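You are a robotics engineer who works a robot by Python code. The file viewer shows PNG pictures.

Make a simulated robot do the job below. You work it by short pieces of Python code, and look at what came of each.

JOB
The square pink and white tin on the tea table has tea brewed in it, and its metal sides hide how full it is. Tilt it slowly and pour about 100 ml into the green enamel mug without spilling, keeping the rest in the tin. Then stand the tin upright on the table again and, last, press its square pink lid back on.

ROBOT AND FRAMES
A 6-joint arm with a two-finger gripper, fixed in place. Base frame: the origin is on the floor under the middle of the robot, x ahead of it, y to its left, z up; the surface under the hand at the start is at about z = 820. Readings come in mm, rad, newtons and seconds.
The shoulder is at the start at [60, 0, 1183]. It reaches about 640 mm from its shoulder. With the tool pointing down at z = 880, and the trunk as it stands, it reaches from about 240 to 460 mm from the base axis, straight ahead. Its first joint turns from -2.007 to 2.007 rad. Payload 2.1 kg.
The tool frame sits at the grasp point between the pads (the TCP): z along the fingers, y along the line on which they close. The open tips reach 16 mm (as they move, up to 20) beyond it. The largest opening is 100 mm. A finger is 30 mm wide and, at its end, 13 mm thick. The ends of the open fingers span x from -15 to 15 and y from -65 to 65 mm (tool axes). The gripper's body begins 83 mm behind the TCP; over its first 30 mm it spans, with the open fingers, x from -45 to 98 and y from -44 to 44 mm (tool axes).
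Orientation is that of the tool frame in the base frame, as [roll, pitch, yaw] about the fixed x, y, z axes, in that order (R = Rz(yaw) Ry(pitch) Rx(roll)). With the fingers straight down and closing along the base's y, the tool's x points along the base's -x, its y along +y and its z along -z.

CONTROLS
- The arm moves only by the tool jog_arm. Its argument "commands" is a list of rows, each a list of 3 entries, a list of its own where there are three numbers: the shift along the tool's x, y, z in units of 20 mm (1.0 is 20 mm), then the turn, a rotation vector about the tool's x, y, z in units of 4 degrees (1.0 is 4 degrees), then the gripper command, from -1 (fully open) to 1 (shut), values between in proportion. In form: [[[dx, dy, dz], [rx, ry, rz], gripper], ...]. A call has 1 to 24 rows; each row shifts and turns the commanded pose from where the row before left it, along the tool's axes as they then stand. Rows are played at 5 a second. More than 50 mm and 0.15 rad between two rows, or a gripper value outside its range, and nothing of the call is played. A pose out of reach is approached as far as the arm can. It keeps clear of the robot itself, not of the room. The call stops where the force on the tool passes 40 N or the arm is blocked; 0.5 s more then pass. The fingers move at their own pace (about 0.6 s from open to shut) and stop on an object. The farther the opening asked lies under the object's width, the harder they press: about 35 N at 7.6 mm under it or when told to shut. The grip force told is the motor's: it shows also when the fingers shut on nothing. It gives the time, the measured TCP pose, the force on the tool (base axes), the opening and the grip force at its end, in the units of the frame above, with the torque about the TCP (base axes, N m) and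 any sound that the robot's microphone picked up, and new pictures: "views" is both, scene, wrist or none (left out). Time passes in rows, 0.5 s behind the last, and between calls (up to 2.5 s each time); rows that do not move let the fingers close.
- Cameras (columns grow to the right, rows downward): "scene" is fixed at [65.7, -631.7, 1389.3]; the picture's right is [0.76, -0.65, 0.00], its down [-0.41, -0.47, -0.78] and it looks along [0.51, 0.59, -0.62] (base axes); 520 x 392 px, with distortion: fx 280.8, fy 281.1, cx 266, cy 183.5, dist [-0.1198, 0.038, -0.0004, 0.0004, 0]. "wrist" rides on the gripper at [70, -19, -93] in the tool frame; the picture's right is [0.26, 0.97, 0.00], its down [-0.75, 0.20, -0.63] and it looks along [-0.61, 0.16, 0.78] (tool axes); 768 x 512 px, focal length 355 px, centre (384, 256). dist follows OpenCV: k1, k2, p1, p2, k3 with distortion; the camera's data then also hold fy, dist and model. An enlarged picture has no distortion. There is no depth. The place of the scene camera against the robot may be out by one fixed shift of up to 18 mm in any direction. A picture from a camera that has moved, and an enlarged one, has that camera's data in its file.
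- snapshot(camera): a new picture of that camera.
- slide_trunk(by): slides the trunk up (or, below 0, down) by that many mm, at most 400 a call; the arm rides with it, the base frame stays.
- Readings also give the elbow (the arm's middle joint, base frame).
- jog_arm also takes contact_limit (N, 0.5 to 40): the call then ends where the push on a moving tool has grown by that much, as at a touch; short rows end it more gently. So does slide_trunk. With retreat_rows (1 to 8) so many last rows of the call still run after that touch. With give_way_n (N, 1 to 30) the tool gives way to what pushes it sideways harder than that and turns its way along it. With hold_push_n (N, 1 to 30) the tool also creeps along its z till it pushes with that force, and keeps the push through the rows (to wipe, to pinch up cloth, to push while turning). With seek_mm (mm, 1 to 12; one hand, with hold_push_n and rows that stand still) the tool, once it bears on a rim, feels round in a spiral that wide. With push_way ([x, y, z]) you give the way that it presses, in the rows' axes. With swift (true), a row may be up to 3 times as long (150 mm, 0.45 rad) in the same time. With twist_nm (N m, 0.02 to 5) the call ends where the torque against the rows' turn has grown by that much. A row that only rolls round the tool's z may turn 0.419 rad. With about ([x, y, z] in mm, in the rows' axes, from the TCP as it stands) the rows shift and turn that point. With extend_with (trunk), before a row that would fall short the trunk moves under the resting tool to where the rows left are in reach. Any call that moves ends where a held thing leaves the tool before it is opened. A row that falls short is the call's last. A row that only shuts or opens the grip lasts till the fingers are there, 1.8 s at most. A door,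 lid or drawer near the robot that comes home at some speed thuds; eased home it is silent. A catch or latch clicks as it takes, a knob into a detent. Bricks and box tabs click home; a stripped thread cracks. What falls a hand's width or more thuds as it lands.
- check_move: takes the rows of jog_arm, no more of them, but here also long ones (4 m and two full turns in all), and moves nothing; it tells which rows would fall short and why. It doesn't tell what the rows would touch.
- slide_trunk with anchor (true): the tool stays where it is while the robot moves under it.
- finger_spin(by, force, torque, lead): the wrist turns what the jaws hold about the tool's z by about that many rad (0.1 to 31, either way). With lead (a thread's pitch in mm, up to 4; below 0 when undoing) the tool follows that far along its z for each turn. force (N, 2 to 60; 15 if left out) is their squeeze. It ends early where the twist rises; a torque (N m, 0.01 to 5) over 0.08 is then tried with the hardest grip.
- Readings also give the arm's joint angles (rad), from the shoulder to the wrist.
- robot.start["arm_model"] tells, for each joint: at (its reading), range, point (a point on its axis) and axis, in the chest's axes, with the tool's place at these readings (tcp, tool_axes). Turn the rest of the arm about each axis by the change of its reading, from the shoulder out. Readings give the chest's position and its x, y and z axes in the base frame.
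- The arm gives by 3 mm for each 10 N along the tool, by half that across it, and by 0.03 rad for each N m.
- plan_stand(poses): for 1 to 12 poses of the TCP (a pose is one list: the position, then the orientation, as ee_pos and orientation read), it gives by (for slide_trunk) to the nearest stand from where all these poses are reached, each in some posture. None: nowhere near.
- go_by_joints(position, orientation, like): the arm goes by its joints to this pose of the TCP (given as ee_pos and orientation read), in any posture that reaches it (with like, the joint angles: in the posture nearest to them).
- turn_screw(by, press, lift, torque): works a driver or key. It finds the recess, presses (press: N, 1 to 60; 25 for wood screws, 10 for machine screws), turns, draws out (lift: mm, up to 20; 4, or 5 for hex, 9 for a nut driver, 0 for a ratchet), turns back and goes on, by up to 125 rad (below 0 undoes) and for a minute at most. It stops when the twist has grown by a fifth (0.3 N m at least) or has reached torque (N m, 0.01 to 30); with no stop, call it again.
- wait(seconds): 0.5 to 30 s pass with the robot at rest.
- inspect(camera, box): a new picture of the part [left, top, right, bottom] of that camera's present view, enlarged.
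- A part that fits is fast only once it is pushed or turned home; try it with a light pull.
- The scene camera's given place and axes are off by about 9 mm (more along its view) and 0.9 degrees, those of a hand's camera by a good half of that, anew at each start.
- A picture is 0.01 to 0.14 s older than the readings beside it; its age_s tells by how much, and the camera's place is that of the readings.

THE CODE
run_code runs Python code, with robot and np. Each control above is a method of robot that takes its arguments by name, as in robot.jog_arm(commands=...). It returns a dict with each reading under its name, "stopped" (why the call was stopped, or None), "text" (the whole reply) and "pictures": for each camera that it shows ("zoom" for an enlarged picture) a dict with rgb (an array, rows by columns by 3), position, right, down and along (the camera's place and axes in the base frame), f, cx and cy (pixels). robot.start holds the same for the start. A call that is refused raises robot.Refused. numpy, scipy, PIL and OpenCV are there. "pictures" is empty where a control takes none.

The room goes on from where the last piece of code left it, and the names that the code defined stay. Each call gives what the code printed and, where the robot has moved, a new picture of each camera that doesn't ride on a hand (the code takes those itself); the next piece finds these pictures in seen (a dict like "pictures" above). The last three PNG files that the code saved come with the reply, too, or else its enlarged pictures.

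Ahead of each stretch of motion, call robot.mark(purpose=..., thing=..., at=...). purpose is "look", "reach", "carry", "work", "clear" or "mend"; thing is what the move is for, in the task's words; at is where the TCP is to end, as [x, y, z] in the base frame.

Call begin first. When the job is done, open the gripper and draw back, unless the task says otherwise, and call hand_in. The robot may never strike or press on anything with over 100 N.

Request:
begin()

```text
The code runs in /workdir/runs/start0.
t: 0.0
ee_pos: [307.0, 154.5, 1176.3]
orientation: [3.141, -0.001, -3.138]
contact_force: [0.1, -0.6, -0.4]
torque: [-0.03, 0.03, -0.01]
grip_width: 99.9
gripper_force: 0.0
joint angles: [-0.557, 0.276, 0.0, 1.388, 0.0, 1.477, 0.555]
elbow: [134.7, 45.4, 1385.8]
trunk travel left (down, up): [-818.0, 172.0]
chest position: [0.3, 0.7, 1182.5]
chest axes: [[1.0, 0.0004, 0.0], [-0.0004, 1.0, -0.0002], [0.0, 0.0002, 1.0]]
at 0 s; pictures: scene
```

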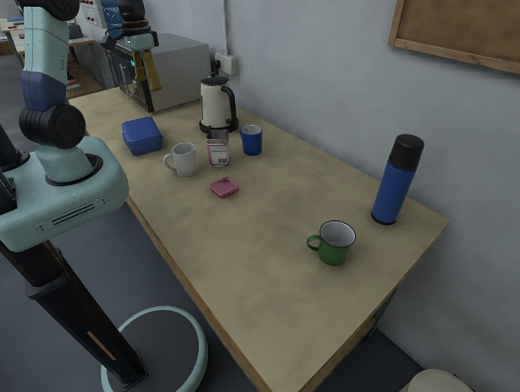

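```python
import pprint
from PIL import Image
print({k:v for k,v in robot.start.items() if k not in('pictures','text')})
def save(p,name,scale=1):
    im=Image.fromarray(np.asarray(p['rgb']).astype(np.uint8))
    if scale!=1: im=im.resize((int(im.width*scale),int(im.height*scale)),Image.LANCZOS)
    im.save(name)
def info(p): return {k:v for k,v in p.items() if k!='rgb'}
r=robot.snapshot(camera='wrist'); w0=r['pictures']['wrist']; save(w0,'w0.png'); print(info(w0))
r=robot.inspect(camera='scene',box=[160,110,280,210]); z1=r['pictures']['zoom']; save(z1,'z1.png'); print(info(z1),z1['rgb'].shape)
r=robot.inspect(camera='scene',box=[290,205,380,275]); z2=r['pictures']['zoom']; save(z2,'z2.png'); print(info(z2))
print(info(robot.start['pictures']['scene']))
```

```text
{'stopped': None, 't': 0.0, 'ee_pos': [307.0, 154.5, 1176.3], 'orientation': [3.141, -0.001, -3.138], 'contact_force': [0.1, -0.6, -0.4], 'torque': [-0.03, 0.03, -0.01], 'grip_width': 99.9, 'gripper_force': 0.0, 'joint angles': [-0.557, 0.276, 0.0, 1.388, 0.0, 1.477, 0.555], 'elbow': [134.7, 45.4, 1385.8], 'trunk travel left (down, up)': [-818.0, 172.0], 'chest position': [0.3, 0.7, 1182.5], 'chest axes': [[1.0, 0.0004, 0.0], [-0.0004, 1.0, -0.0002], [0.0, 0.0002, 1.0]], 'arm_model': {'at': [-0.55676, 0.27541, 0.0, 1.38841, 0.00035, 1.4769, 0.55449], 'range': [[-1.95477, 1.95477], [-0.31416, 2.70526], [0.0, 0.0], [0.03491, 2.56563], [-2.86234, 2.86234], [-2.00713, 2.00713], [-3.00197, 3.00197]], 'point': [[60.0, -0.2, -100.0], [60.0, -0.2, 0.0], [75.1, 9.2, 63.1], [134.9, 46.3, 202.1], [191.8, 81.8, 226.0], [307.7, 153.9, 213.3], [307.7, 154.0, 143.3]], 'axis': [[0.0, 0.0002, -1.0], [-0.5285, 0.849, 0.0002], [0.0, 0.0, 0.0], [-0.5285, 0.849, 0.0002], [0.8453, 0.5262, -0.0927], [-0.5284, 0.849, 0.0005], [0.0006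, 0.0009, -1.0]], 'slides': [False, False, False, False, False, False, False], 'tcp': [307.8, 154.1, -6.7], 'tool_axes': [[-1.0, -0.0023, -0.0006], [-0.0023, 1.0, 0.0009], [0.0006, 0.0009, -1.0]]}}
{'position': array([ 238.4,  136.2, 1267.9]), 'right': array([-2.612e-01,  9.653e-01,  4.000e-04]), 'down': array([0.7499, 0.2026, 0.6298]), 'along': array([ 0.6079,  0.1648, -0.7767]), 'f': 355.3, 'cx': 384.0, 'cy': 256.0, 'age_s': 0.089}
{'position': array([  65.7, -631.7, 1389.3]), 'right': array([ 0.7581, -0.6521,  0.    ]), 'down': array([-0.4069, -0.473 , -0.7815]), 'along': array([ 0.5096,  0.5924, -0.624 ]), 'f': 1075.7, 'cx': 441.1, 'cy': 288.3, 'age_s': 0.072} (392, 520, 3)
{'position': array([  65.7, -631.7, 1389.3]), 'right': array([ 0.7581, -0.6521,  0.    ]), 'down': array([-0.4069, -0.473 , -0.7815]), 'along': array([ 0.5096,  0.5924, -0.624 ]), 'f': 1508.2, 'cx': -120.7, 'cy': -115.7, 'age_s': 0.072}
{'position': array([  65.7, -631.7, 1389.3]), 'right': array([ 0.7581, -0.6521,  0.    ]), 'down': array([-0.4069, -0.473 , -0.7815]), 'along': array([ 0.5096,  0.5924, -0.624 ]), 'f': 280.8, 'cx': 266.0, 'cy': 183.5, 'fy': 281.1, 'dist': array([-0.1198,  0.038 , -0.0004,  0.0004,  0.    ]), 'model': 'radial', 'age_s': 0.072}
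at 0 s; pictures: w0.png, z1.png, z2.png
```

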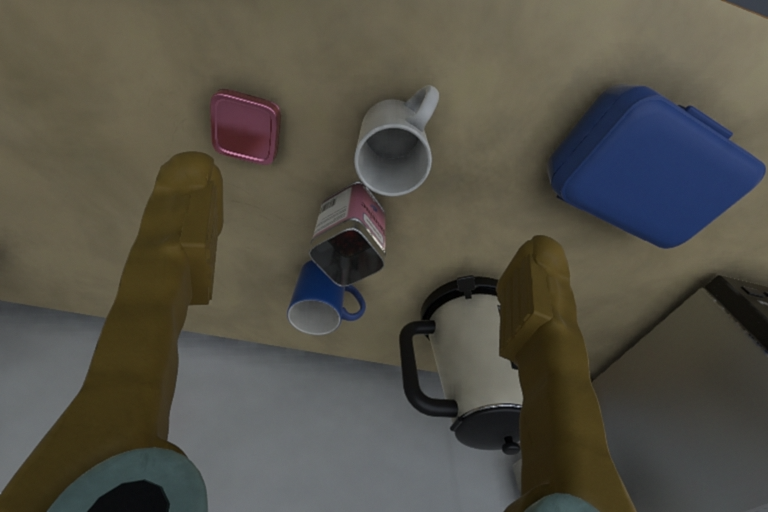

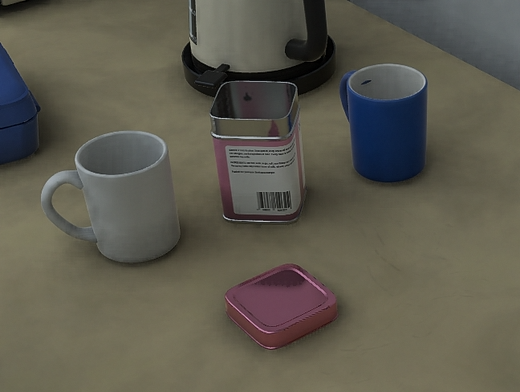

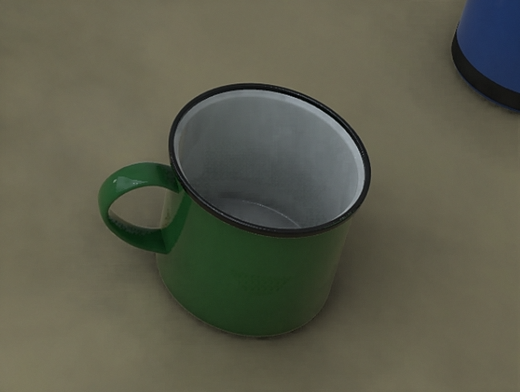

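```python
r=robot.inspect(camera='wrist',box=[260,170,440,290]); wz1=r['pictures']['zoom']; save(wz1,'wz1.png'); print(info(wz1),wz1['rgb'].shape)
r=robot.inspect(camera='wrist',box=[180,80,315,170]); wz2=r['pictures']['zoom']; save(wz2,'wz2.png'); print(info(wz2))
r=robot.inspect(camera='scene',box=[178,120,265,185]); z3=r['pictures']['zoom']; save(z3,'z3.png',2); print(info(z3))
```

```text
{'position': array([ 238.4,  136.2, 1267.9]), 'right': array([-2.612e-01,  9.653e-01,  4.000e-04]), 'down': array([0.7499, 0.2026, 0.6298]), 'along': array([ 0.6079,  0.1648, -0.7767]), 'f': 1516.1, 'cx': 529.1, 'cy': 366.9, 'age_s': 0.089} (512, 768, 3)
{'position': array([ 238.4,  136.2, 1267.9]), 'right': array([-2.612e-01,  9.653e-01,  4.000e-04]), 'down': array([0.7499, 0.2026, 0.6298]), 'along': array([ 0.6079,  0.1648, -0.7767]), 'f': 2021.5, 'cx': 1160.5, 'cy': 1001.2, 'age_s': 0.089}
{'position': array([  65.7, -631.7, 1389.3]), 'right': array([ 0.7581, -0.6521,  0.    ]), 'down': array([-0.4069, -0.473 , -0.7815]), 'along': array([ 0.5096,  0.5924, -0.624 ]), 'f': 1649.6, 'cx': 526.1, 'cy': 380.8, 'age_s': 0.072}
at 0 s; pictures: wz1.png, wz2.png, z3.png
```

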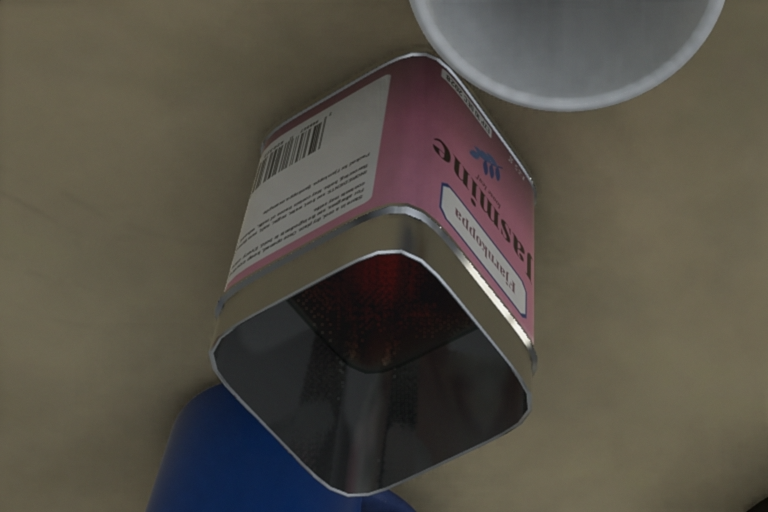

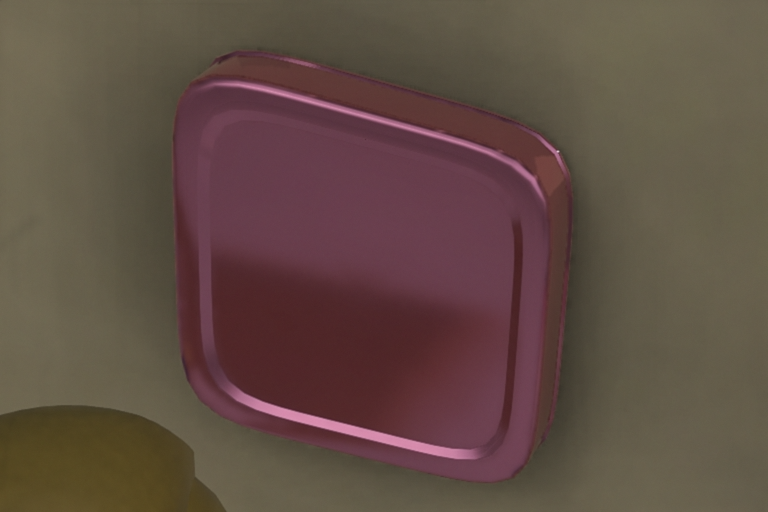

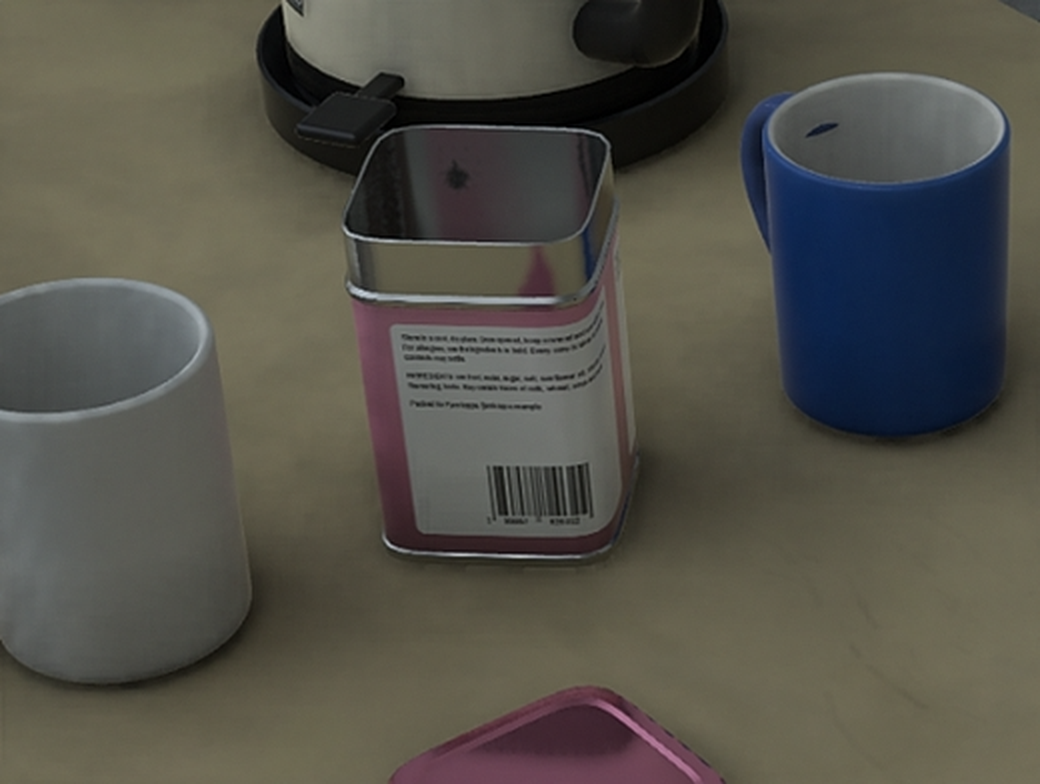

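```python
import cv2
from scipy.optimize import least_squares
from scipy.spatial.transform import Rotation as Rot
def ray(p,u,v):
    if 'dist' in p:
        K=np.array([[p['f'],0,p['cx']],[0,p['fy'],p['cy']],[0,0,1]])
        x,y=cv2.undistortPoints(np.array([[[u,v]]],float),K,np.array(p['dist']))[0,0]
    else: x,y=(u-p['cx'])/p['f'],(v-p['cy'])/p['f']
    d=np.array(p['right'])*x+np.array(p['down'])*y+np.array(p['along'])
    return np.array(p['position'],float),d/np.linalg.norm(d)
def onz(p,u,v,z):
    o,d=ray(p,u,v); return o+d*(z-o[2])/d[2]
def proj(p,P):
    P=np.atleast_2d(P)-np.array(p['position'])
    x=P@p['right'];y=P@p['down'];z=P@p['along']
    x=x/z;y=y/z
    if 'dist' in p:
        k1,k2,p1,p2,k3=p['dist'];r2=x*x+y*y;s=1+k1*r2+k2*r2*r2
        x,y=x*s+2*p1*x*y+p2*(r2+2*x*x),y*s+p1*(r2+2*y*y)+2*p2*x*y
    return np.c_[x*p['f']+p['cx'],y*p.get('fy',p['f'])+p['cy']]
def tri(*obs):
    A=np.zeros((3,3));b=np.zeros(3);R=[]
    for p,u,v in obs:
        o,d=ray(p,u,v);M=np.eye(3)-np.outer(d,d);A+=M;b+=M@o;R.append((o,M))
    X=np.linalg.solve(A,b);return X,[np.linalg.norm(M@(X-o)) for o,M in R]
np.set_printoptions(precision=1,suppress=True)
# rim corners wrist
wc=[(212,352),(392,252),(530,405),(355,496)]
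sc=[(583/2,238/2),(346/2,230/2),(393/2,129/2),(604/2,134/2)]
for a,b in zip(wc,sc): print(tri((wz1,*a),(z3,*b)))
print('bottom',tri((wz1,420,53),(z3,388/2,550/2)), onz(wz1,420,53,820),onz(z3,388/2,550/2,820))
print(tri((wz1,262,140),(z3,608/2,558/2)))
for z in (915,920,925,930):
    print(z,[onz(wz1,*a,z) for a in wc]); print('   ',[onz(z3,*a,z) for a in sc])
print('lid')
lw=[(190,90),(535,180),(520,475),(195,395)]
ls=[(226,296),(290,264),(336,300),(270,335)]
for a in lw: print(onz(wz2,*a,838))
for a in ls: print(onz(z1,*a,838))
print('green')
for z in (895,900,905,910):
    print(z,[onz(z2,*a,z) for a in [(168,145),(371,175),(250,84),(285,237)]])
print(onz(z2,260,338,820))
print('white',[onz(z1,*a,915) for a in [(75,158),(168,148)]],onz(w0,393,160,915))
print('blue',[onz(z1,*a,915) for a in [(347,82),(427,82)]],onz(w0,314,317,915))
```

```text
(array([533.2, 118.6, 901.4]), [np.float64(9.101381422317033), np.float64(9.101381422316942)])
(array([480.4, 163.9, 904. ]), [np.float64(9.596836933220322), np.float64(9.596836933220397)])
(array([529. , 217.8, 899.9]), [np.float64(9.660200760389712), np.float64(9.660200760389895)])
(array([578.3, 171.8, 901.6]), [np.float64(11.1974861446634), np.float64(11.19748614466327)])
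bottom (array([478.9, 165.2, 786.1]), [np.float64(8.852406394593652), np.float64(8.852406394593928)]) [471.2 162.6 820. ] [445.7 116.3 820. ]
(array([529.5, 117.3, 785. ]), [np.float64(7.839086327558681), np.float64(7.839086327558828)])
915 [array([533.7, 118.6, 915. ]), array([484.4, 162.8, 915. ]), array([529. , 215.3, 915. ]), array([580.9, 170.9, 915. ])]
    [array([508.1,  89.5, 915. ]), array([458.9, 137.9, 915. ]), array([502. , 181.9, 915. ]), array([548.7, 137.6, 915. ])]
920 [array([529.5, 118.8, 920. ]), array([480.9, 162.4, 920. ]), array([524.9, 214.1, 920. ]), array([576. , 170.5, 920. ])]
    [array([503.5,  81.9, 920. ]), array([454.7, 129.8, 920. ]), array([497.4, 173.4, 920. ]), array([543.6, 129.5, 920. ])]
925 [array([525.3, 119.1, 925. ]), array([477.4, 162.1, 925. ]), array([520.8, 213. , 925. ]), array([571.2, 170. , 925. ])]
    [array([498.8,  74.3, 925. ]), array([450.6, 121.7, 925. ]), array([492.8, 164.8, 925. ]), array([538.5, 121.4, 925. ])]
930 [array([521.1, 119.3, 930. ]), array([473.9, 161.7, 930. ]), array([516.7, 211.9, 930. ]), array([566.3, 169.5, 930. ])]
    [array([494.1,  66.7, 930. ]), array([446.4, 113.6, 930. ]), array([488.2, 156.2, 930. ]), array([533.4, 113.3, 930. ])]
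lid
[398.6 -21.8 838. ]
[398.3  46.2 838. ]
[464.8  47.6 838. ]
[464.4 -22.7 838. ]
[376.6  -1.8 838. ]
[440.6  -0.1 838. ]
[441.5 -64.3 838. ]
[376.9 -65.6 838. ]
green
895 [array([ 446.2, -380.5,  895. ]), array([ 498.5, -447.5,  895. ]), array([ 502. , -380.6,  895. ]), array([ 444.6, -444. ,  895. ])]
900 [array([ 442.4, -383. ,  900. ]), array([ 494.2, -449.4,  900. ]), array([ 497.5, -383.2,  900. ]), array([ 440.7, -445.9,  900. ])]
905 [array([ 438.5, -385.5,  905. ]), array([ 489.8, -451.2,  905. ]), array([ 493.1, -385.7,  905. ]), array([ 436.9, -447.8,  905. ])]
910 [array([ 434.7, -388.1,  910. ]), array([ 485.4, -453.1,  910. ]), array([ 488.7, -388.3,  910. ]), array([ 433.1, -449.7,  910. ])]
[ 449.1 -442.5  820. ]
white [array([335.3, 149.3, 915. ]), array([402. , 112.9, 915. ])] [387.  186.3 915. ]
blue [array([587.2, 108.7, 915. ]), array([643.6,  60.2, 915. ])] [654.3 141.2 915. ]
at 0 s; pictures: none, as the robot has not moved
```

```python
r=robot.inspect(camera='scene',box=[90,10,200,110]); z4=r['pictures']['zoom']; save(z4,'z4.png',2); print(info(z4))
r=robot.inspect(camera='scene',box=[0,0,260,260]); z5=r['pictures']['zoom']; save(z5,'z5.png',2)
s0=robot.snapshot(camera='scene')['pictures']['scene']; save(s0,'s0.png',2)
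AM=robot.start['arm_model']
Q0=np.array(AM['at']);PT=np.array(AM['point']);AX=np.array(AM['axis']);RG=np.array(AM['range'])
def fk(q,chest=np.array([0.3,0.7,1182.5]),links=False):
    R=np.eye(3);t=np.zeros(3);L=[]
    for i in range(7):
        L.append(R@PT[i]+t+chest)
        if i==2: continue
        Ri=Rot.from_rotvec(AX[i]/np.linalg.norm(AX[i])*(q[i]-Q0[i])).as_matrix()
        t=t+R@(PT[i]-Ri@PT[i]);R=R@Ri
    p=R@np.array(AM['tcp'])+t+chest; Rt=R@np.array(AM['tool_axes']).T
    return (p,Rt,L) if links else (p,Rt)
print(fk(Q0))
P0=np.array(robot.start['ee_pos']);R0=Rot.from_euler('xyz',robot.start['orientation']).as_matrix()
for y in (-56,56):
    print(proj(z4,P0+R0@np.array([0,y,16]))*2, proj(w0,P0+R0@np.array([0,y,16])))
```

```text
{'position': array([  65.7, -631.7, 1389.3]), 'right': array([ 0.8, -0.7,  0. ]), 'down': array([-0.4, -0.5, -0.8]), 'along': array([ 0.5,  0.6, -0.6]), 'f': 970.9, 'cx': 705.8, 'cy': 649.2, 'age_s': 0.072}
(array([ 308.1,  154.8, 1175.8]), array([[-1., -0.,  0.],
       [-0.,  1.,  0.],
       [-0.,  0., -1.]]))
[[596.9 562.7]] [[221.9 184.9]]
[[481.  492.1]] [[523.2 252.4]]
at 0 s; pictures: z4.png, z5.png, s0.png
```

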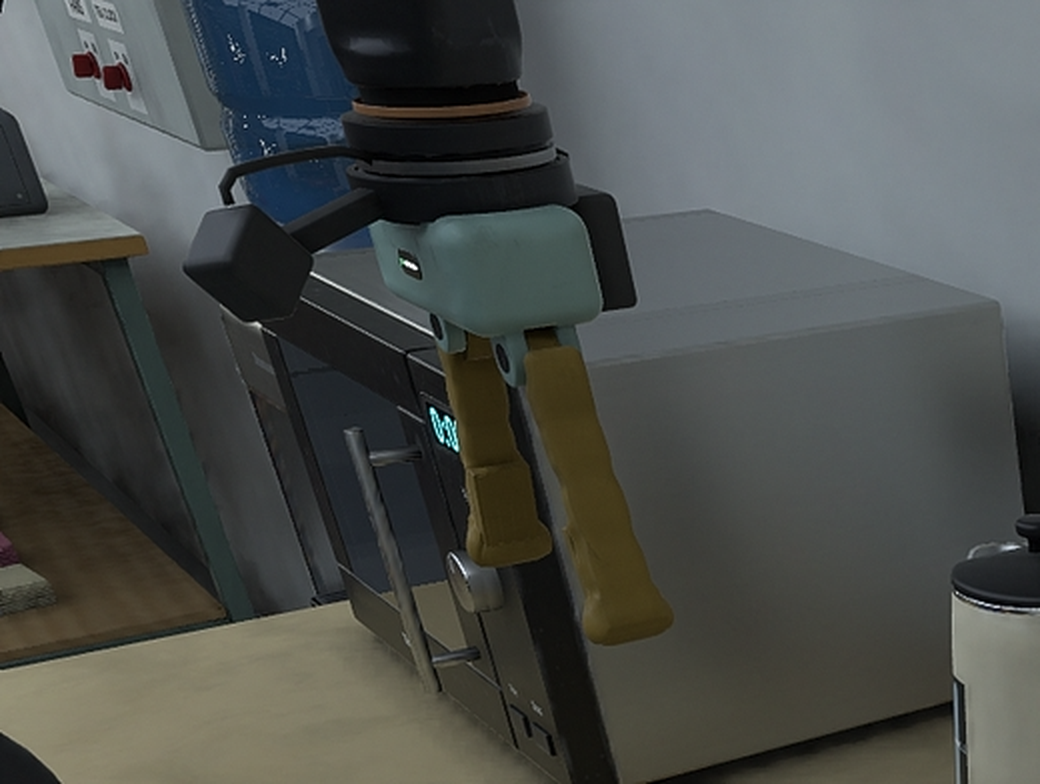

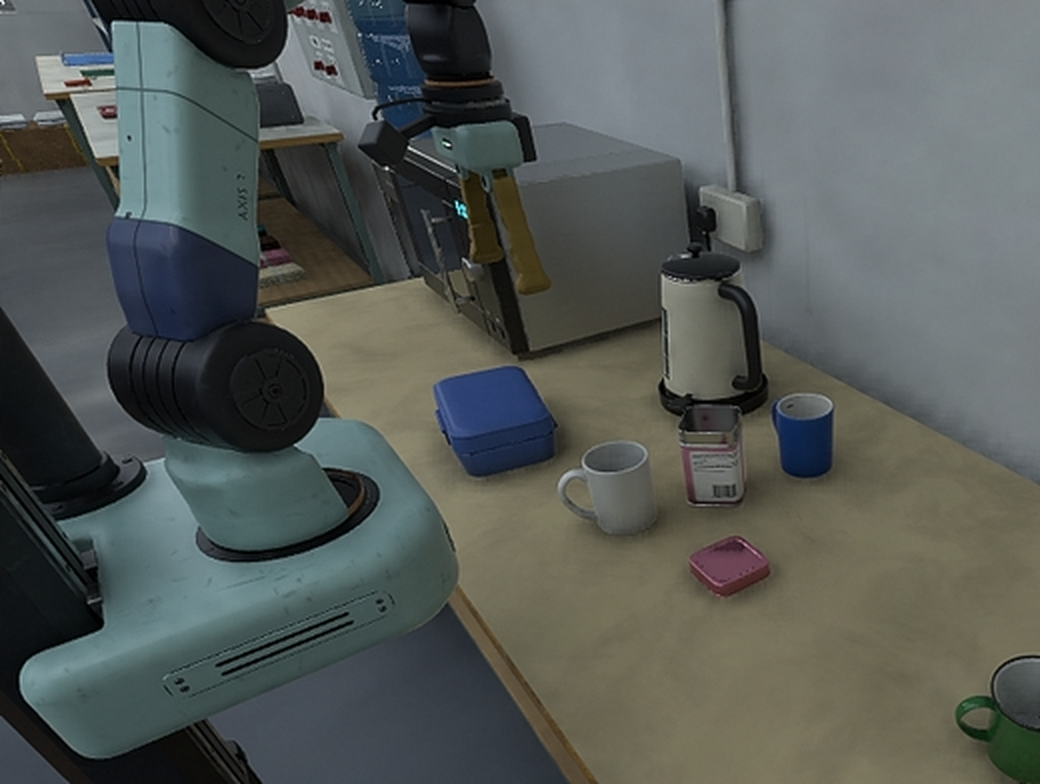

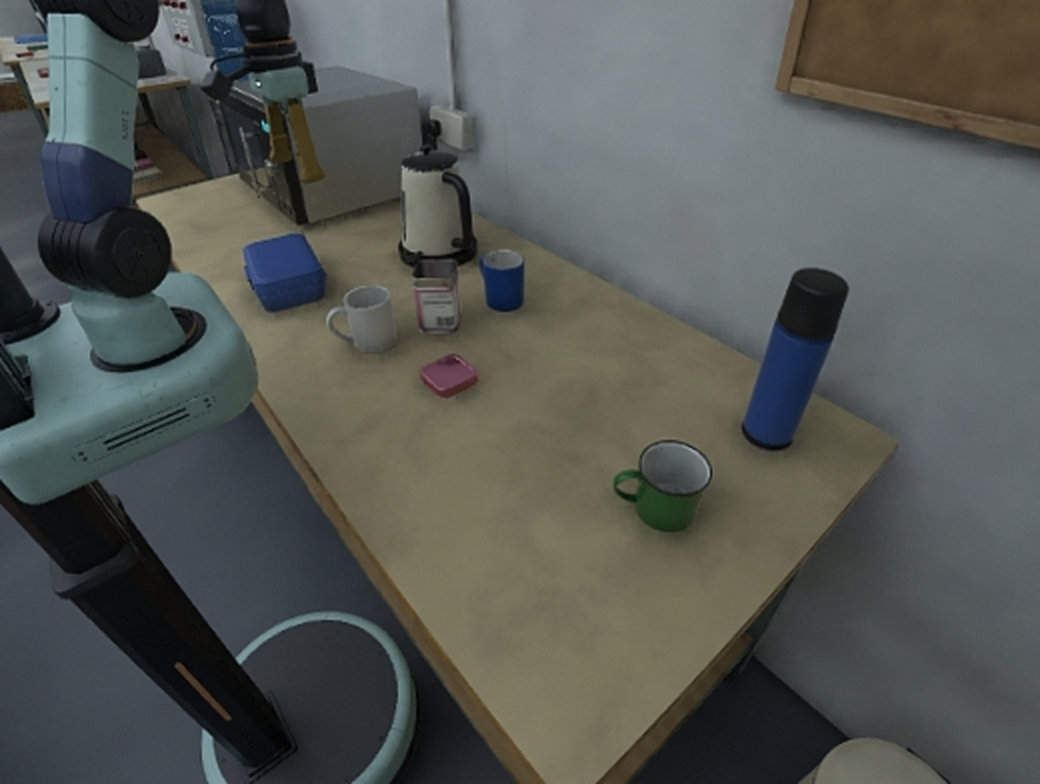

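```python
def corr_scene(p,c):
    q=dict(p);Rm=Rot.from_rotvec(c[3:6]).as_matrix()
    q['position']=np.array(p['position'])+c[:3]
    for k in('right','down','along'): q[k]=Rm@np.array(p[k])
    return q
def corr_wrist(p,c):
    q=dict(p);B=np.c_[p['right'],p['down'],p['along']];B2=B@Rot.from_rotvec(c[3:6]).as_matrix()
    q['position']=np.array(p['position'])+B@c[:3]
    q['right'],q['down'],q['along']=B2.T
    return q
def sdf_rs(xy,c,yaw,w,r):
    d=np.atleast_2d(xy)[:,:2]-c; cs,sn=np.cos(yaw),np.sin(yaw)
    q=np.abs(np.c_[d[:,0]*cs+d[:,1]*sn,-d[:,0]*sn+d[:,1]*cs])-(w/2-r)
    return np.linalg.norm(np.maximum(q,0),axis=1)+np.minimum(q.max(1),0)-r
def rs_pts(c,yaw,w,r,z,n=8):
    P=[]
    for k in range(4):
        a0=k*np.pi/2;cc=(w/2-r)*np.sqrt(2)*np.array([np.cos(a0+np.pi/4),np.sin(a0+np.pi/4)])
        for a in np.linspace(a0,a0+np.pi/2,n): P.append(cc+r*np.array([np.cos(a),np.sin(a)]))
    P=np.array(P);cs,sn=np.cos(yaw),np.sin(yaw)
    return np.c_[c[0]+P[:,0]*cs-P[:,1]*sn,c[1]+P[:,0]*sn+P[:,1]*cs,np.full(len(P),z)]
def onzs(p,uv,z): return np.array([onz(p,u,v,z) for u,v in uv])
rim_w=[(212,352),(230,331),(290,296),(360,260),(392,252),(420,261),(465,313),(515,372),(530,405),(518,426),(450,458),(385,489),(355,496),(328,488),(270,433),(220,378)]
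rim_s=np.array([(346,228),(365,239),(460,243),(555,246),(583,236),(597,195),(610,148),(598,131),(570,127),(490,126),(410,126),(385,134),(364,170)])/2
bot_w=[(280,124),(340,88),(400,56),(425,53),(450,67),(490,119),(525,168)]
bot_s=np.array([(385,543),(405,556),(500,560),(585,562),(612,551)])/2
lid_w=[(175,130),(177,250),(183,350),(205,400),(250,425),(370,457),(480,481),(525,465),(538,400),(547,220),(530,172),(480,145),(350,110),(240,82),(195,90)]
lid_s=[(225,296),(232,285),(257,274),(282,264),(298,265),(317,281),(335,297),(332,310),(305,322),(277,334),(262,332),(243,315)]
lidb_w=[(245,51),(320,63),(420,90),(520,122),(562,152),(574,200),(567,300),(555,410)]
lidb_s=[(228,315),(245,332),(270,349),(300,338),(333,321)]
def res(x):
    cs,cw=x[:6],x[6:12];tx,ty,tyaw,tw,tr,zt,h,lx,ly,lyaw,lh=x[12:]
    o=[]
    o+=list(sdf_rs(onzs(corr_wrist(wz1,cw),rim_w,zt+h),[tx,ty],tyaw,tw,tr)/.5)
    o+=list(sdf_rs(onzs(corr_scene(z3,cs),rim_s,zt+h),[tx,ty],tyaw,tw,tr)/.8)
    o+=list(sdf_rs(onzs(corr_wrist(wz1,cw),bot_w,zt+1),[tx,ty],tyaw,tw+3,tr+1.5)/.8)
    o+=list(sdf_rs(onzs(corr_scene(z3,cs),bot_s,zt+1),[tx,ty],tyaw,tw+3,tr+1.5)/1)
    o+=list(sdf_rs(onzs(corr_wrist(wz2,cw),lid_w,zt+lh),[lx,ly],lyaw,tw+2,tr+1)/.8)
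    o+=list(sdf_rs(onzs(corr_scene(z1,cs),lid_s,zt+lh),[lx,ly],lyaw,tw+2,tr+1)/1.2)
    o+=list(sdf_rs(onzs(corr_wrist(wz2,cw),lidb_w,zt+.5),[lx,ly],lyaw,tw+4,tr+2)/.8)
    o+=list(sdf_rs(onzs(corr_scene(z1,cs),lidb_s,zt+.5),[lx,ly],lyaw,tw+4,tr+2)/1.2)
    for y,uv in((-57,(630,630)),(57,(510,555))):
        o+=list((proj(corr_scene(z4,cs),P0+R0@np.array([0,y,16]))[0]-np.array(uv)/2)/3)
    o+=list(cs[:3]/10)+list(cs[3:]/.01)+list(cw[:3]/3)+list(cw[3:]/.006)+[(zt-820)/10]
    return np.array(o)
x0=np.r_[np.zeros(12),520,165,.8,68,12,820,112,430,12,0,16]
f=least_squares(res,x0,x_scale='jac');X=f.x
np.set_printoptions(precision=3,suppress=True)
sd=np.sqrt(np.diag(np.linalg.inv(f.jac.T@f.jac)))
print(f.cost,X[:6],X[6:12],X[12:],sd[12:],sep='\n')
CS,CW=X[:6],X[6:12];ZT=X[17]
S=corr_scene(s0,CS);Z2=corr_scene(z2,CS)
print('edge',onz(S,128,200,ZT),onz(S,272,388,ZT),onz(S,448,222,ZT),'thermos',onz(S,384,215,ZT))
for z in (895,900,905,910):
    print(z,[onz(Z2,*a,z) for a in [(168,145),(371,175),(250,84),(285,237)]])
print([onz(Z2,*a,ZT) for a in[(260,338),(160,280),(325,305)]])
print('white',onz(corr_wrist(w0,CW),393,160,ZT+95),'blue',onz(corr_wrist(w0,CW),314,317,ZT+95),'kettle',onz(S,219,125,ZT))
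```

```text
32.1088291392085
[-4.761 16.049 19.251 -0.002 -0.014 -0.003]
[ 0.116 -4.059 -0.022 -0.001 -0.001 -0.006]
[516.317 164.552   0.83   73.521  13.546 817.208 112.238 430.509  10.452
  -0.009  17.344]
[3.615 3.541 0.009 0.889 0.615 4.802 1.346 2.968 3.122 0.011 0.624]
edge [160.265 169.385 817.208] [ 171.698 -514.99   817.208] [ 860.042 -553.775  817.208] thermos [ 732.88  -401.867  817.208]
895 [array([ 467.947, -354.411,  895.   ]), array([ 523.451, -424.553,  895.   ]), array([ 527.125, -354.342,  895.   ]), array([ 466.126, -420.986,  895.   ])]
900 [array([ 463.984, -356.955,  900.   ]), array([ 518.948, -426.413,  900.   ]), array([ 522.586, -356.886,  900.   ]), array([ 462.181, -422.881,  900.   ])]
905 [array([ 460.021, -359.498,  905.   ]), array([ 514.445, -428.274,  905.   ]), array([ 518.047, -359.43 ,  905.   ]), array([ 458.236, -424.776,  905.   ])]
910 [array([ 456.059, -362.042,  910.   ]), array([ 509.942, -430.134,  910.   ]), array([ 513.508, -361.974,  910.   ]), array([ 454.291, -426.672,  910.   ])]
[array([ 471.381, -419.902,  817.208]), array([ 461.001, -368.601,  817.208]), array([ 509.375, -428.384,  817.208])]
white [384.573 184.881 912.208] blue [653.215 140.679 912.208] kettle [678.422 422.496 817.208]
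at 0 s; pictures: none, as the robot has not moved
```

```python
IDX=[0,1,3,4,5,6]
def ik(p,R,q0,cz=1182.5,lim=False):
    def f(x):
        q=np.zeros(7);q[IDX]=x;pp,RR=fk(q,np.array([.3,.7,cz]))
        return np.r_[(pp-p)/200,Rot.from_matrix(RR@R.T).as_rotvec()]
    s=least_squares(f,np.array(q0)[IDX],method='lm');q=np.zeros(7);q[IDX]=s.x
    return q,np.linalg.norm(s.fun)
def side_R(head,pitch,up=True):
    h,p=np.radians([head,pitch]);z=np.array([np.cos(h)*np.cos(p),np.sin(h)*np.cos(p),-np.sin(p)])
    x=np.array([np.cos(h)*np.sin(p),np.sin(h)*np.sin(p),np.cos(p)])*(1 if up else -1)
    return np.c_[x,np.cross(z,x),z]
def Rz(d): return Rot.from_euler('z',d,degrees=True).as_matrix()
def Ry(d): return Rot.from_euler('y',d,degrees=True).as_matrix()
np.set_printoptions(precision=2,suppress=True,linewidth=150)
print('platform',onz(S,125,170,1080),onz(S,100,137,1080),onz(S,10,220,1080))
MUG=np.array([495,-390,897.])
for cz in (1182.5,1100):
  for pitch in (15,):
    Rg=side_R(47.6,pitch);pg=np.array([516,164.5,878.])
    for seed in([0,1.5,0,.6,1.5,1,1.5],[0,1.5,0,.6,-1.5,-1,-1.5]):
        q,e=ik(pg,Rg,seed,cz);print(cz,pitch,'grasp',q,e)
        for d,t in ((-60,0),(-70,20),(-85,40),(-92,50),(-92,60),(-92,70),(-92,75)):
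            Rt=Rz(d)@Ry(t)  # tin frame: x toward pour corner
            lip=MUG+np.array([0,0,28])-Rz(d)@np.array([17,0,0])
            p=lip+Rt@np.array([-46,0,-52]);R=Rt@side_R(45,pitch)
            q,e=ik(p,R,q,cz);print('   ',d,t,p,q,round(e,3))
```

```text
platform [ 143.88  -81.77 1080.  ] [ 142.09  105.72 1080.  ] [ -67.04  -96.16 1080.  ]
1182.5 15 grasp [-0.02  1.77  0.    0.98  2.21  1.06  0.32] 9.538982181931814e-16
    -60 0 [ 463.5  -335.44  873.  ] [0.95 2.07 0.   0.28 2.07 0.78 0.7 ] 0.009
    -70 20 [ 468.32 -316.69  891.87] [0.85 1.53 0.   1.13 2.38 0.68 0.65] 0.0
    -85 40 [ 487.53 -304.66  914.73] [0.73 1.35 0.   1.17 2.29 0.34 1.24] 0.0
    -92 50 [ 498.02 -303.65  926.81] [0.7  1.34 0.   1.05 1.67 0.24 2.08] 0.0
    -92 60 [ 497.97 -305.02  938.84] [0.76 1.37 0.   0.86 1.05 0.44 2.8 ] 0.0
    -92 70 [ 497.85 -308.45  950.44] [0.82 1.6  0.   0.28 0.73 0.82 3.29] 0.005
    -92 75 [ 497.76 -310.91  955.97] [0.84 1.59 0.   0.28 0.77 0.87 3.31] 0.044
1182.5 15 grasp [-0.02  1.77  0.    0.98 -0.93 -1.06 -2.82] 1.5272846054951907e-15
    -60 0 [ 463.5  -335.44  873.  ] [ 0.96  2.07  0.    0.28 -1.07 -0.78 -2.44] 0.009
    -70 20 [ 468.32 -316.69  891.87] [ 0.85  1.53  0.    1.13 -0.76 -0.68 -2.49] 0.0
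    -85 40 [ 487.53 -304.66  914.73] [ 0.73  1.35  0.    1.17 -0.85 -0.34 -1.9 ] 0.0
    -92 50 [ 498.02 -303.65  926.81] [ 0.7   1.34  0.    1.05 -1.47 -0.24 -1.06] 0.0
    -92 60 [ 497.97 -305.02  938.84] [ 0.76  1.37  0.    0.86 -2.1  -0.44 -0.34] 0.0
    -92 70 [ 497.85 -308.45  950.44] [ 0.82  1.6   0.    0.28 -2.41 -0.82  0.15] 0.005
    -92 75 [ 497.76 -310.91  955.97] [ 0.84  1.59  0.    0.28 -2.37 -0.87  0.17] 0.044
1100 15 grasp [-0.02  1.36  0.    1.46  2.24  1.1   0.26] 6.591207597165506e-16
    -60 0 [ 463.5  -335.44  873.  ] [0.96 1.47 0.   1.17 2.28 0.95 0.39] 0.0
    -70 20 [ 468.32 -316.69  891.87] [0.85 1.17 0.   1.45 2.35 0.65 0.69] 0.0
    -85 40 [ 487.53 -304.66  914.73] [0.73 1.04 0.   1.36 1.99 0.28 1.56] 0.0
    -92 50 [ 498.02 -303.65  926.81] [0.7  1.05 0.   1.2  1.16 0.26 2.61] 0.0
    -92 60 [ 497.97 -305.02  938.84] [0.76 1.1  0.   0.99 0.84 0.52 3.04] 0.0
    -92 70 [ 497.85 -308.45  950.44] [0.82 1.27 0.   0.58 0.71 0.85 3.33] 0.0
    -92 75 [ 497.76 -310.91  955.97] [0.84 1.4  0.   0.28 0.68 1.03 3.47] 0.026
1100 15 grasp [-0.02  1.36  0.    1.46 -0.9  -1.1  -2.88] 1.1956881384090583e-15
    -60 0 [ 463.5  -335.44  873.  ] [ 0.96  1.47  0.    1.17 -0.87 -0.95 -2.75] 0.0
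    -70 20 [ 468.32 -316.69  891.87] [ 0.85  1.17  0.    1.45 -0.79 -0.65 -2.45] 0.0
    -85 40 [ 487.53 -304.66  914.73] [ 0.73  1.04  0.    1.36 -1.16 -0.28 -1.58] 0.0
    -92 50 [ 498.02 -303.65  926.81] [ 0.7   1.05  0.    1.2  -1.98 -0.26 -0.53] 0.0
    -92 60 [ 497.97 -305.02  938.84] [ 0.76  1.1   0.    0.99 -2.31 -0.52 -0.1 ] 0.0
    -92 70 [ 497.85 -308.45  950.44] [ 0.82  1.27  0.    0.58 -2.44 -0.85  0.18] 0.0
    -92 75 [ 497.76 -310.91  955.97] [ 0.84  1.4   0.    0.28 -2.46 -1.03  0.32] 0.026
at 0 s; pictures: none, as the robot has not moved
```

```python
r=robot.inspect(camera='wrist',box=[285,205,413,290]); wz3=r['pictures']['zoom']
def gam(p,g=0.55):
    q=dict(p);q['rgb']=(255*(np.asarray(p['rgb'])/255.)**g).astype(np.uint8);return q
def overlay(p,curves,name,scale=1,cols=[(0,255,0),(255,255,0),(0,255,255),(255,0,0),(255,0,255)]):
    im=np.ascontiguousarray(np.asarray(p['rgb']).astype(np.uint8))
    if scale!=1: im=cv2.resize(im,None,fx=scale,fy=scale,interpolation=cv2.INTER_CUBIC)
    else: im=im.copy()
    for i,C in enumerate(curves):
        uv=(proj(p,C)*scale-0.5)
        cv2.polylines(im,[np.round(uv*16).astype(np.int32)],True,cols[i%len(cols)],1,cv2.LINE_AA,4)
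    Image.fromarray(im).save(name)
tx,ty,tyaw,tw,tr,zt,h,lx,ly,lyaw,lh=X[12:]
W=corr_wrist(wz1,CW)
lv=[(290,303),(320,337),(350,366),(372,373),(400,366),(440,347),(475,330)]
fl=least_squares(lambda z:sdf_rs(onzs(W,lv,z[0]),[tx,ty],tyaw,tw-1,tr-.5),[870]);print(fl.x-zt,fl.fun)
overlay(gam(corr_wrist(wz3,CW)),[rs_pts([tx,ty],tyaw,tw,tr,zt+h)],'o1.png',1.5)
def vol_tilt(t,w=tw-1,r=tr-.5,H=h-2,head=0):
    g=np.arange(-w/2+.125,w/2,.25);xx,yy=np.meshgrid(g,g);m=sdf_rs(np.c_[xx.ravel(),yy.ravel()],[0,0],0,w,r)<0
    s=((xx+yy).ravel()/np.sqrt(2))[m];smax=(w/2-r)*np.sqrt(2)+r
    return np.clip(H+head/np.cos(np.radians(t))-(smax-s)*np.tan(np.radians(t)),0,H).sum()*.0625/1000
A=vol_tilt(0)/(h-2);print('area',A,'vol',A*(fl.x-zt-2))
for t in range(40,80,2): print(t,round(vol_tilt(t)),end='; ')
```

```text
[53.38] [-0.25 -0.01 -0.38 -0.16 -0.05  0.36  0.58]
area 5.111500000000002 vol [262.65]
40 367; 42 352; 44 337; 46 321; 48 303; 50 284; 52 264; 54 242; 56 221; 58 199; 60 177; 62 156; 64 135; 66 116; 68 98; 70 82; 72 68; 74 55; 76 43; 78 33;
at 0 s; pictures: o1.png
```

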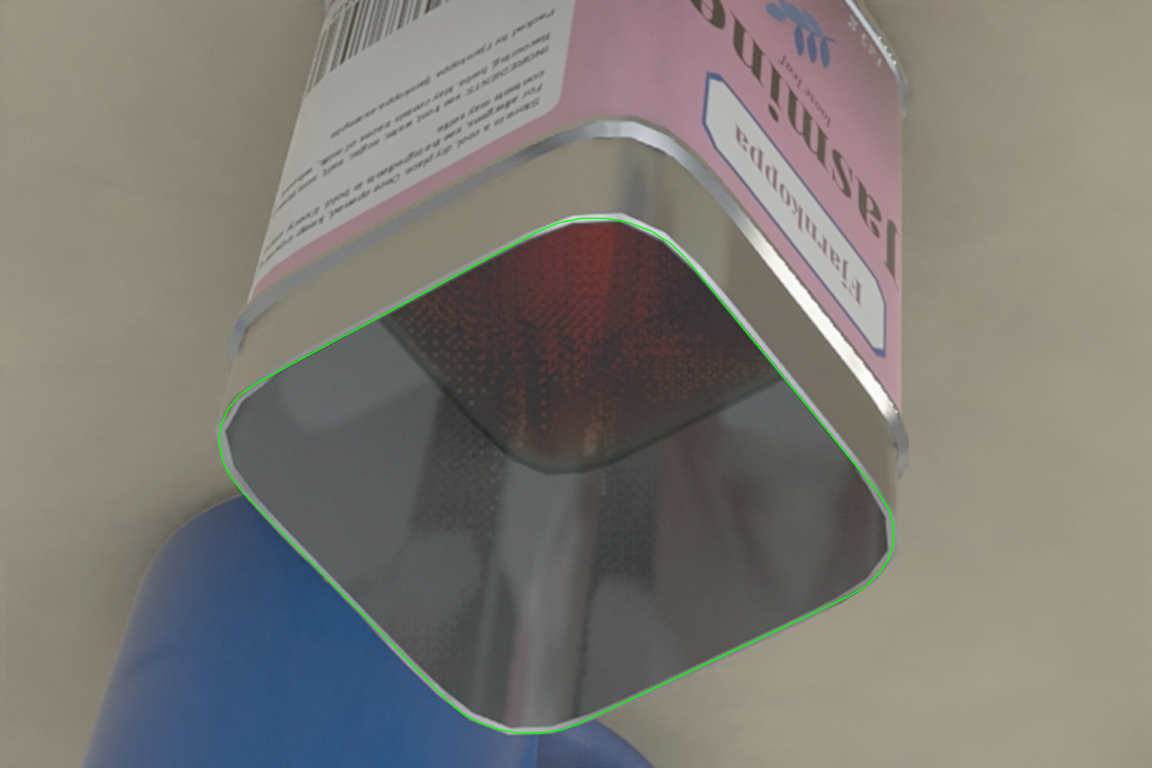

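```python
for cz in (1182.5,1140,1100):
  for pitch in (8,15):
    Rg=side_R(47.6,pitch);pg=np.array([516,164.5,878.])
    q,e=ik(pg,Rg,[0,1.5,0,.6,1.5,1,1.5],cz);print(cz,pitch,'grasp',q,round(e,3))
    for d in (-80,-90,-100):
        q=np.array([.7,1.2,0,1.2,2,.3,1.5]);s=''
        for t in (48,56,62,68):
            Rt=Rz(d)@Ry(t);lip=MUG+np.array([0,0,26])-Rz(d)@np.array([17,0,0])
            q,e=ik(lip+Rt@np.array([-46,0,-52]),Rt@side_R(45,pitch),q,cz);s+=f' | {q[3:]} {e:.2f}'
        print('   ',d,s)
```

```text
1182.5 8 grasp [-0.01  1.94  0.    0.75  2.22  1.14  0.36] 0.0
    -80  | [1.21 2.13 0.44 1.38] 0.00 | [1.1  1.63 0.45 1.97] 0.00 | [0.96 1.29 0.53 2.38] 0.00 | [0.75 1.03 0.67 2.72] 0.00
    -90  | [1.21 2.66 0.33 1.07] 0.00 | [1.14 2.   0.28 1.79] 0.00 | [1.04 1.49 0.33 2.35] 0.00 | [0.91 1.15 0.45 2.75] 0.00
    -100  | [1.08 3.43 0.24 0.5 ] 0.00 | [1.06 2.68 0.12 1.3 ] 0.00 | [1.01 1.56 0.14 2.48] 0.00 | [0.92 1.1  0.27 2.98] 0.00
1182.5 15 grasp [-0.02  1.77  0.    0.98  2.21  1.06  0.32] 0.0
    -80  | [1.04 1.52 0.44 1.98] 0.00 | [0.83 1.1  0.58 2.49] 0.00 | [0.53 0.88 0.78 2.82] 0.00 | [0.28 0.8  0.94 3.02] 0.04
    -90  | [1.07 1.82 0.26 1.87] 0.00 | [0.94 1.22 0.38 2.55] 0.00 | [0.77 0.98 0.53 2.86] 0.00 | [0.41 0.78 0.77 3.16] 0.00
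    -100  | [0.99 2.26 0.07 1.62] 0.00 | [0.91 1.07 0.2  2.88] 0.00 | [0.8  0.89 0.35 3.12] 0.00 | [0.62 0.79 0.53 3.29] 0.00
1140 8 grasp [-0.01  1.67  0.    1.14  2.26  1.21  0.26] 0.0
    -80  | [1.33 2.04 0.42 1.48] 0.00 | [1.2  1.52 0.45 2.09] 0.00 | [1.06 1.2  0.55 2.47] 0.00 | [0.86 0.99 0.7  2.78] 0.00
    -90  | [1.32 2.58 0.29 1.15] 0.00 | [1.24 1.82 0.26 1.98] 0.00 | [1.14 1.33 0.34 2.52] 0.00 | [1.   1.05 0.48 2.87] 0.00
    -100  | [1.21 3.49 0.2  0.44] 0.00 | [1.17 2.38 0.07 1.61] 0.00 | [1.1  1.19 0.15 2.85] 0.00 | [1.01 0.93 0.3  3.16] 0.00
1140 15 grasp [-0.02  1.54  0.    1.27  2.24  1.09  0.26] 0.0
    -80  | [1.15 1.42 0.44 2.09] 0.00 | [0.95 1.05 0.6  2.56] 0.00 | [0.71 0.87 0.78 2.83] 0.00 | [0.28 0.75 1.03 3.1 ] 0.02
    -90  | [1.19 1.64 0.25 2.06] 0.00 | [1.04 1.11 0.4  2.67] 0.00 | [0.89 0.92 0.56 2.93] 0.00 | [0.63 0.79 0.76 3.15] 0.00
    -100  | [1.11 1.64 0.05 2.25] 0.00 | [1.02 0.89 0.23 3.07] 0.00 | [0.91 0.8  0.38 3.22] 0.00 | [0.75 0.75 0.55 3.34] 0.00
1100 8 grasp [-0.01  1.47  0.    1.37  2.27  1.23  0.23] 0.0
    -80  | [1.39 1.88 0.39 1.66] 0.00 | [1.25 1.35 0.46 2.27] 0.00 | [1.1  1.08 0.58 2.61] 0.00 | [0.89 0.91 0.74 2.88] 0.00
    -90  | [1.39 2.42 0.23 1.32] 0.00 | [1.28 1.51 0.25 2.3 ] 0.00 | [1.17 1.11 0.37 2.75] 0.00 | [1.03 0.92 0.53 3.02] 0.00
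    -100  | [1.28 3.66 0.14 0.27] 0.00 | [ 1.22  4.25 -0.06 -0.26] 0.00 | [ 1.14  3.94 -0.2   0.11] 0.00 | [ 1.04  3.88 -0.36  0.22] 0.00
1100 15 grasp [-0.02  1.36  0.    1.46  2.24  1.1   0.26] 0.0
    -80  | [1.21 1.27 0.46 2.26] 0.00 | [1.   0.96 0.64 2.67] 0.00 | [0.75 0.82 0.83 2.91] 0.00 | [0.28 0.72 1.1  3.17] 0.02
    -90  | [1.24 1.34 0.26 2.37] 0.00 | [1.08 0.95 0.44 2.84] 0.00 | [0.92 0.82 0.61 3.04] 0.00 | [0.66 0.74 0.81 3.23] 0.00
    -100  | [1.17 0.66 0.09 3.23] 0.00 | [1.06 0.68 0.29 3.29] 0.00 | [0.94 0.67 0.44 3.35] 0.00 | [0.78 0.67 0.62 3.44] 0.00
at 0 s; pictures: none, as the robot has not moved
```

```python
r=robot.inspect(camera='wrist',box=[0,130,330,512]); f1=r['pictures']['zoom']; save(gam(f1,.7),'f1.png',1.5)
r=robot.inspect(camera='wrist',box=[420,220,700,512]); f2=r['pictures']['zoom']; save(gam(f2,.7),'f2.png',1.5)
def on_toolx(p,u,v,x,P=P0,R=R0):
    o,d=ray(p,u,v);o=R.T@(o-P);d=R.T@d;return o+d*(x-o[0])/d[0]
for uv in [(222,175),(222,228),(212,302),(192,303),(178,345),(167,440),(500,285),(500,355),(520,360),(521,490)]:
    print(uv,on_toolx(w0,*uv,15),on_toolx(w0,*uv,-15))
```

```text
(222, 175) [ 15.   -49.34  -2.59] [-15.   -66.83  47.06]
(222, 228) [ 15.   -41.69 -25.06] [-15.   -54.9   12.04]
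(212, 302) [ 15.   -36.09 -46.63] [-15.   -46.18 -21.57]
(192, 303) [ 15.   -39.15 -47.63] [-15.   -50.95 -23.12]
(178, 345) [ 15.   -37.76 -56.44] [-15.   -48.78 -36.86]
(167, 440) [ 15.   -33.09 -70.63] [-15.   -41.51 -58.95]
(500, 285) [ 15.    27.29 -25.08] [-15.    52.56  12.  ]
(500, 355) [ 15.    21.06 -47.56] [-15.    42.86 -23.01]
(520, 360) [ 15.    25.49 -47.97] [-15.    49.75 -23.65]
(521, 490) [ 15.   17.7 -72.2] [-15.    37.62 -61.41]
at 0 s; pictures: f1.png, f2.png
```

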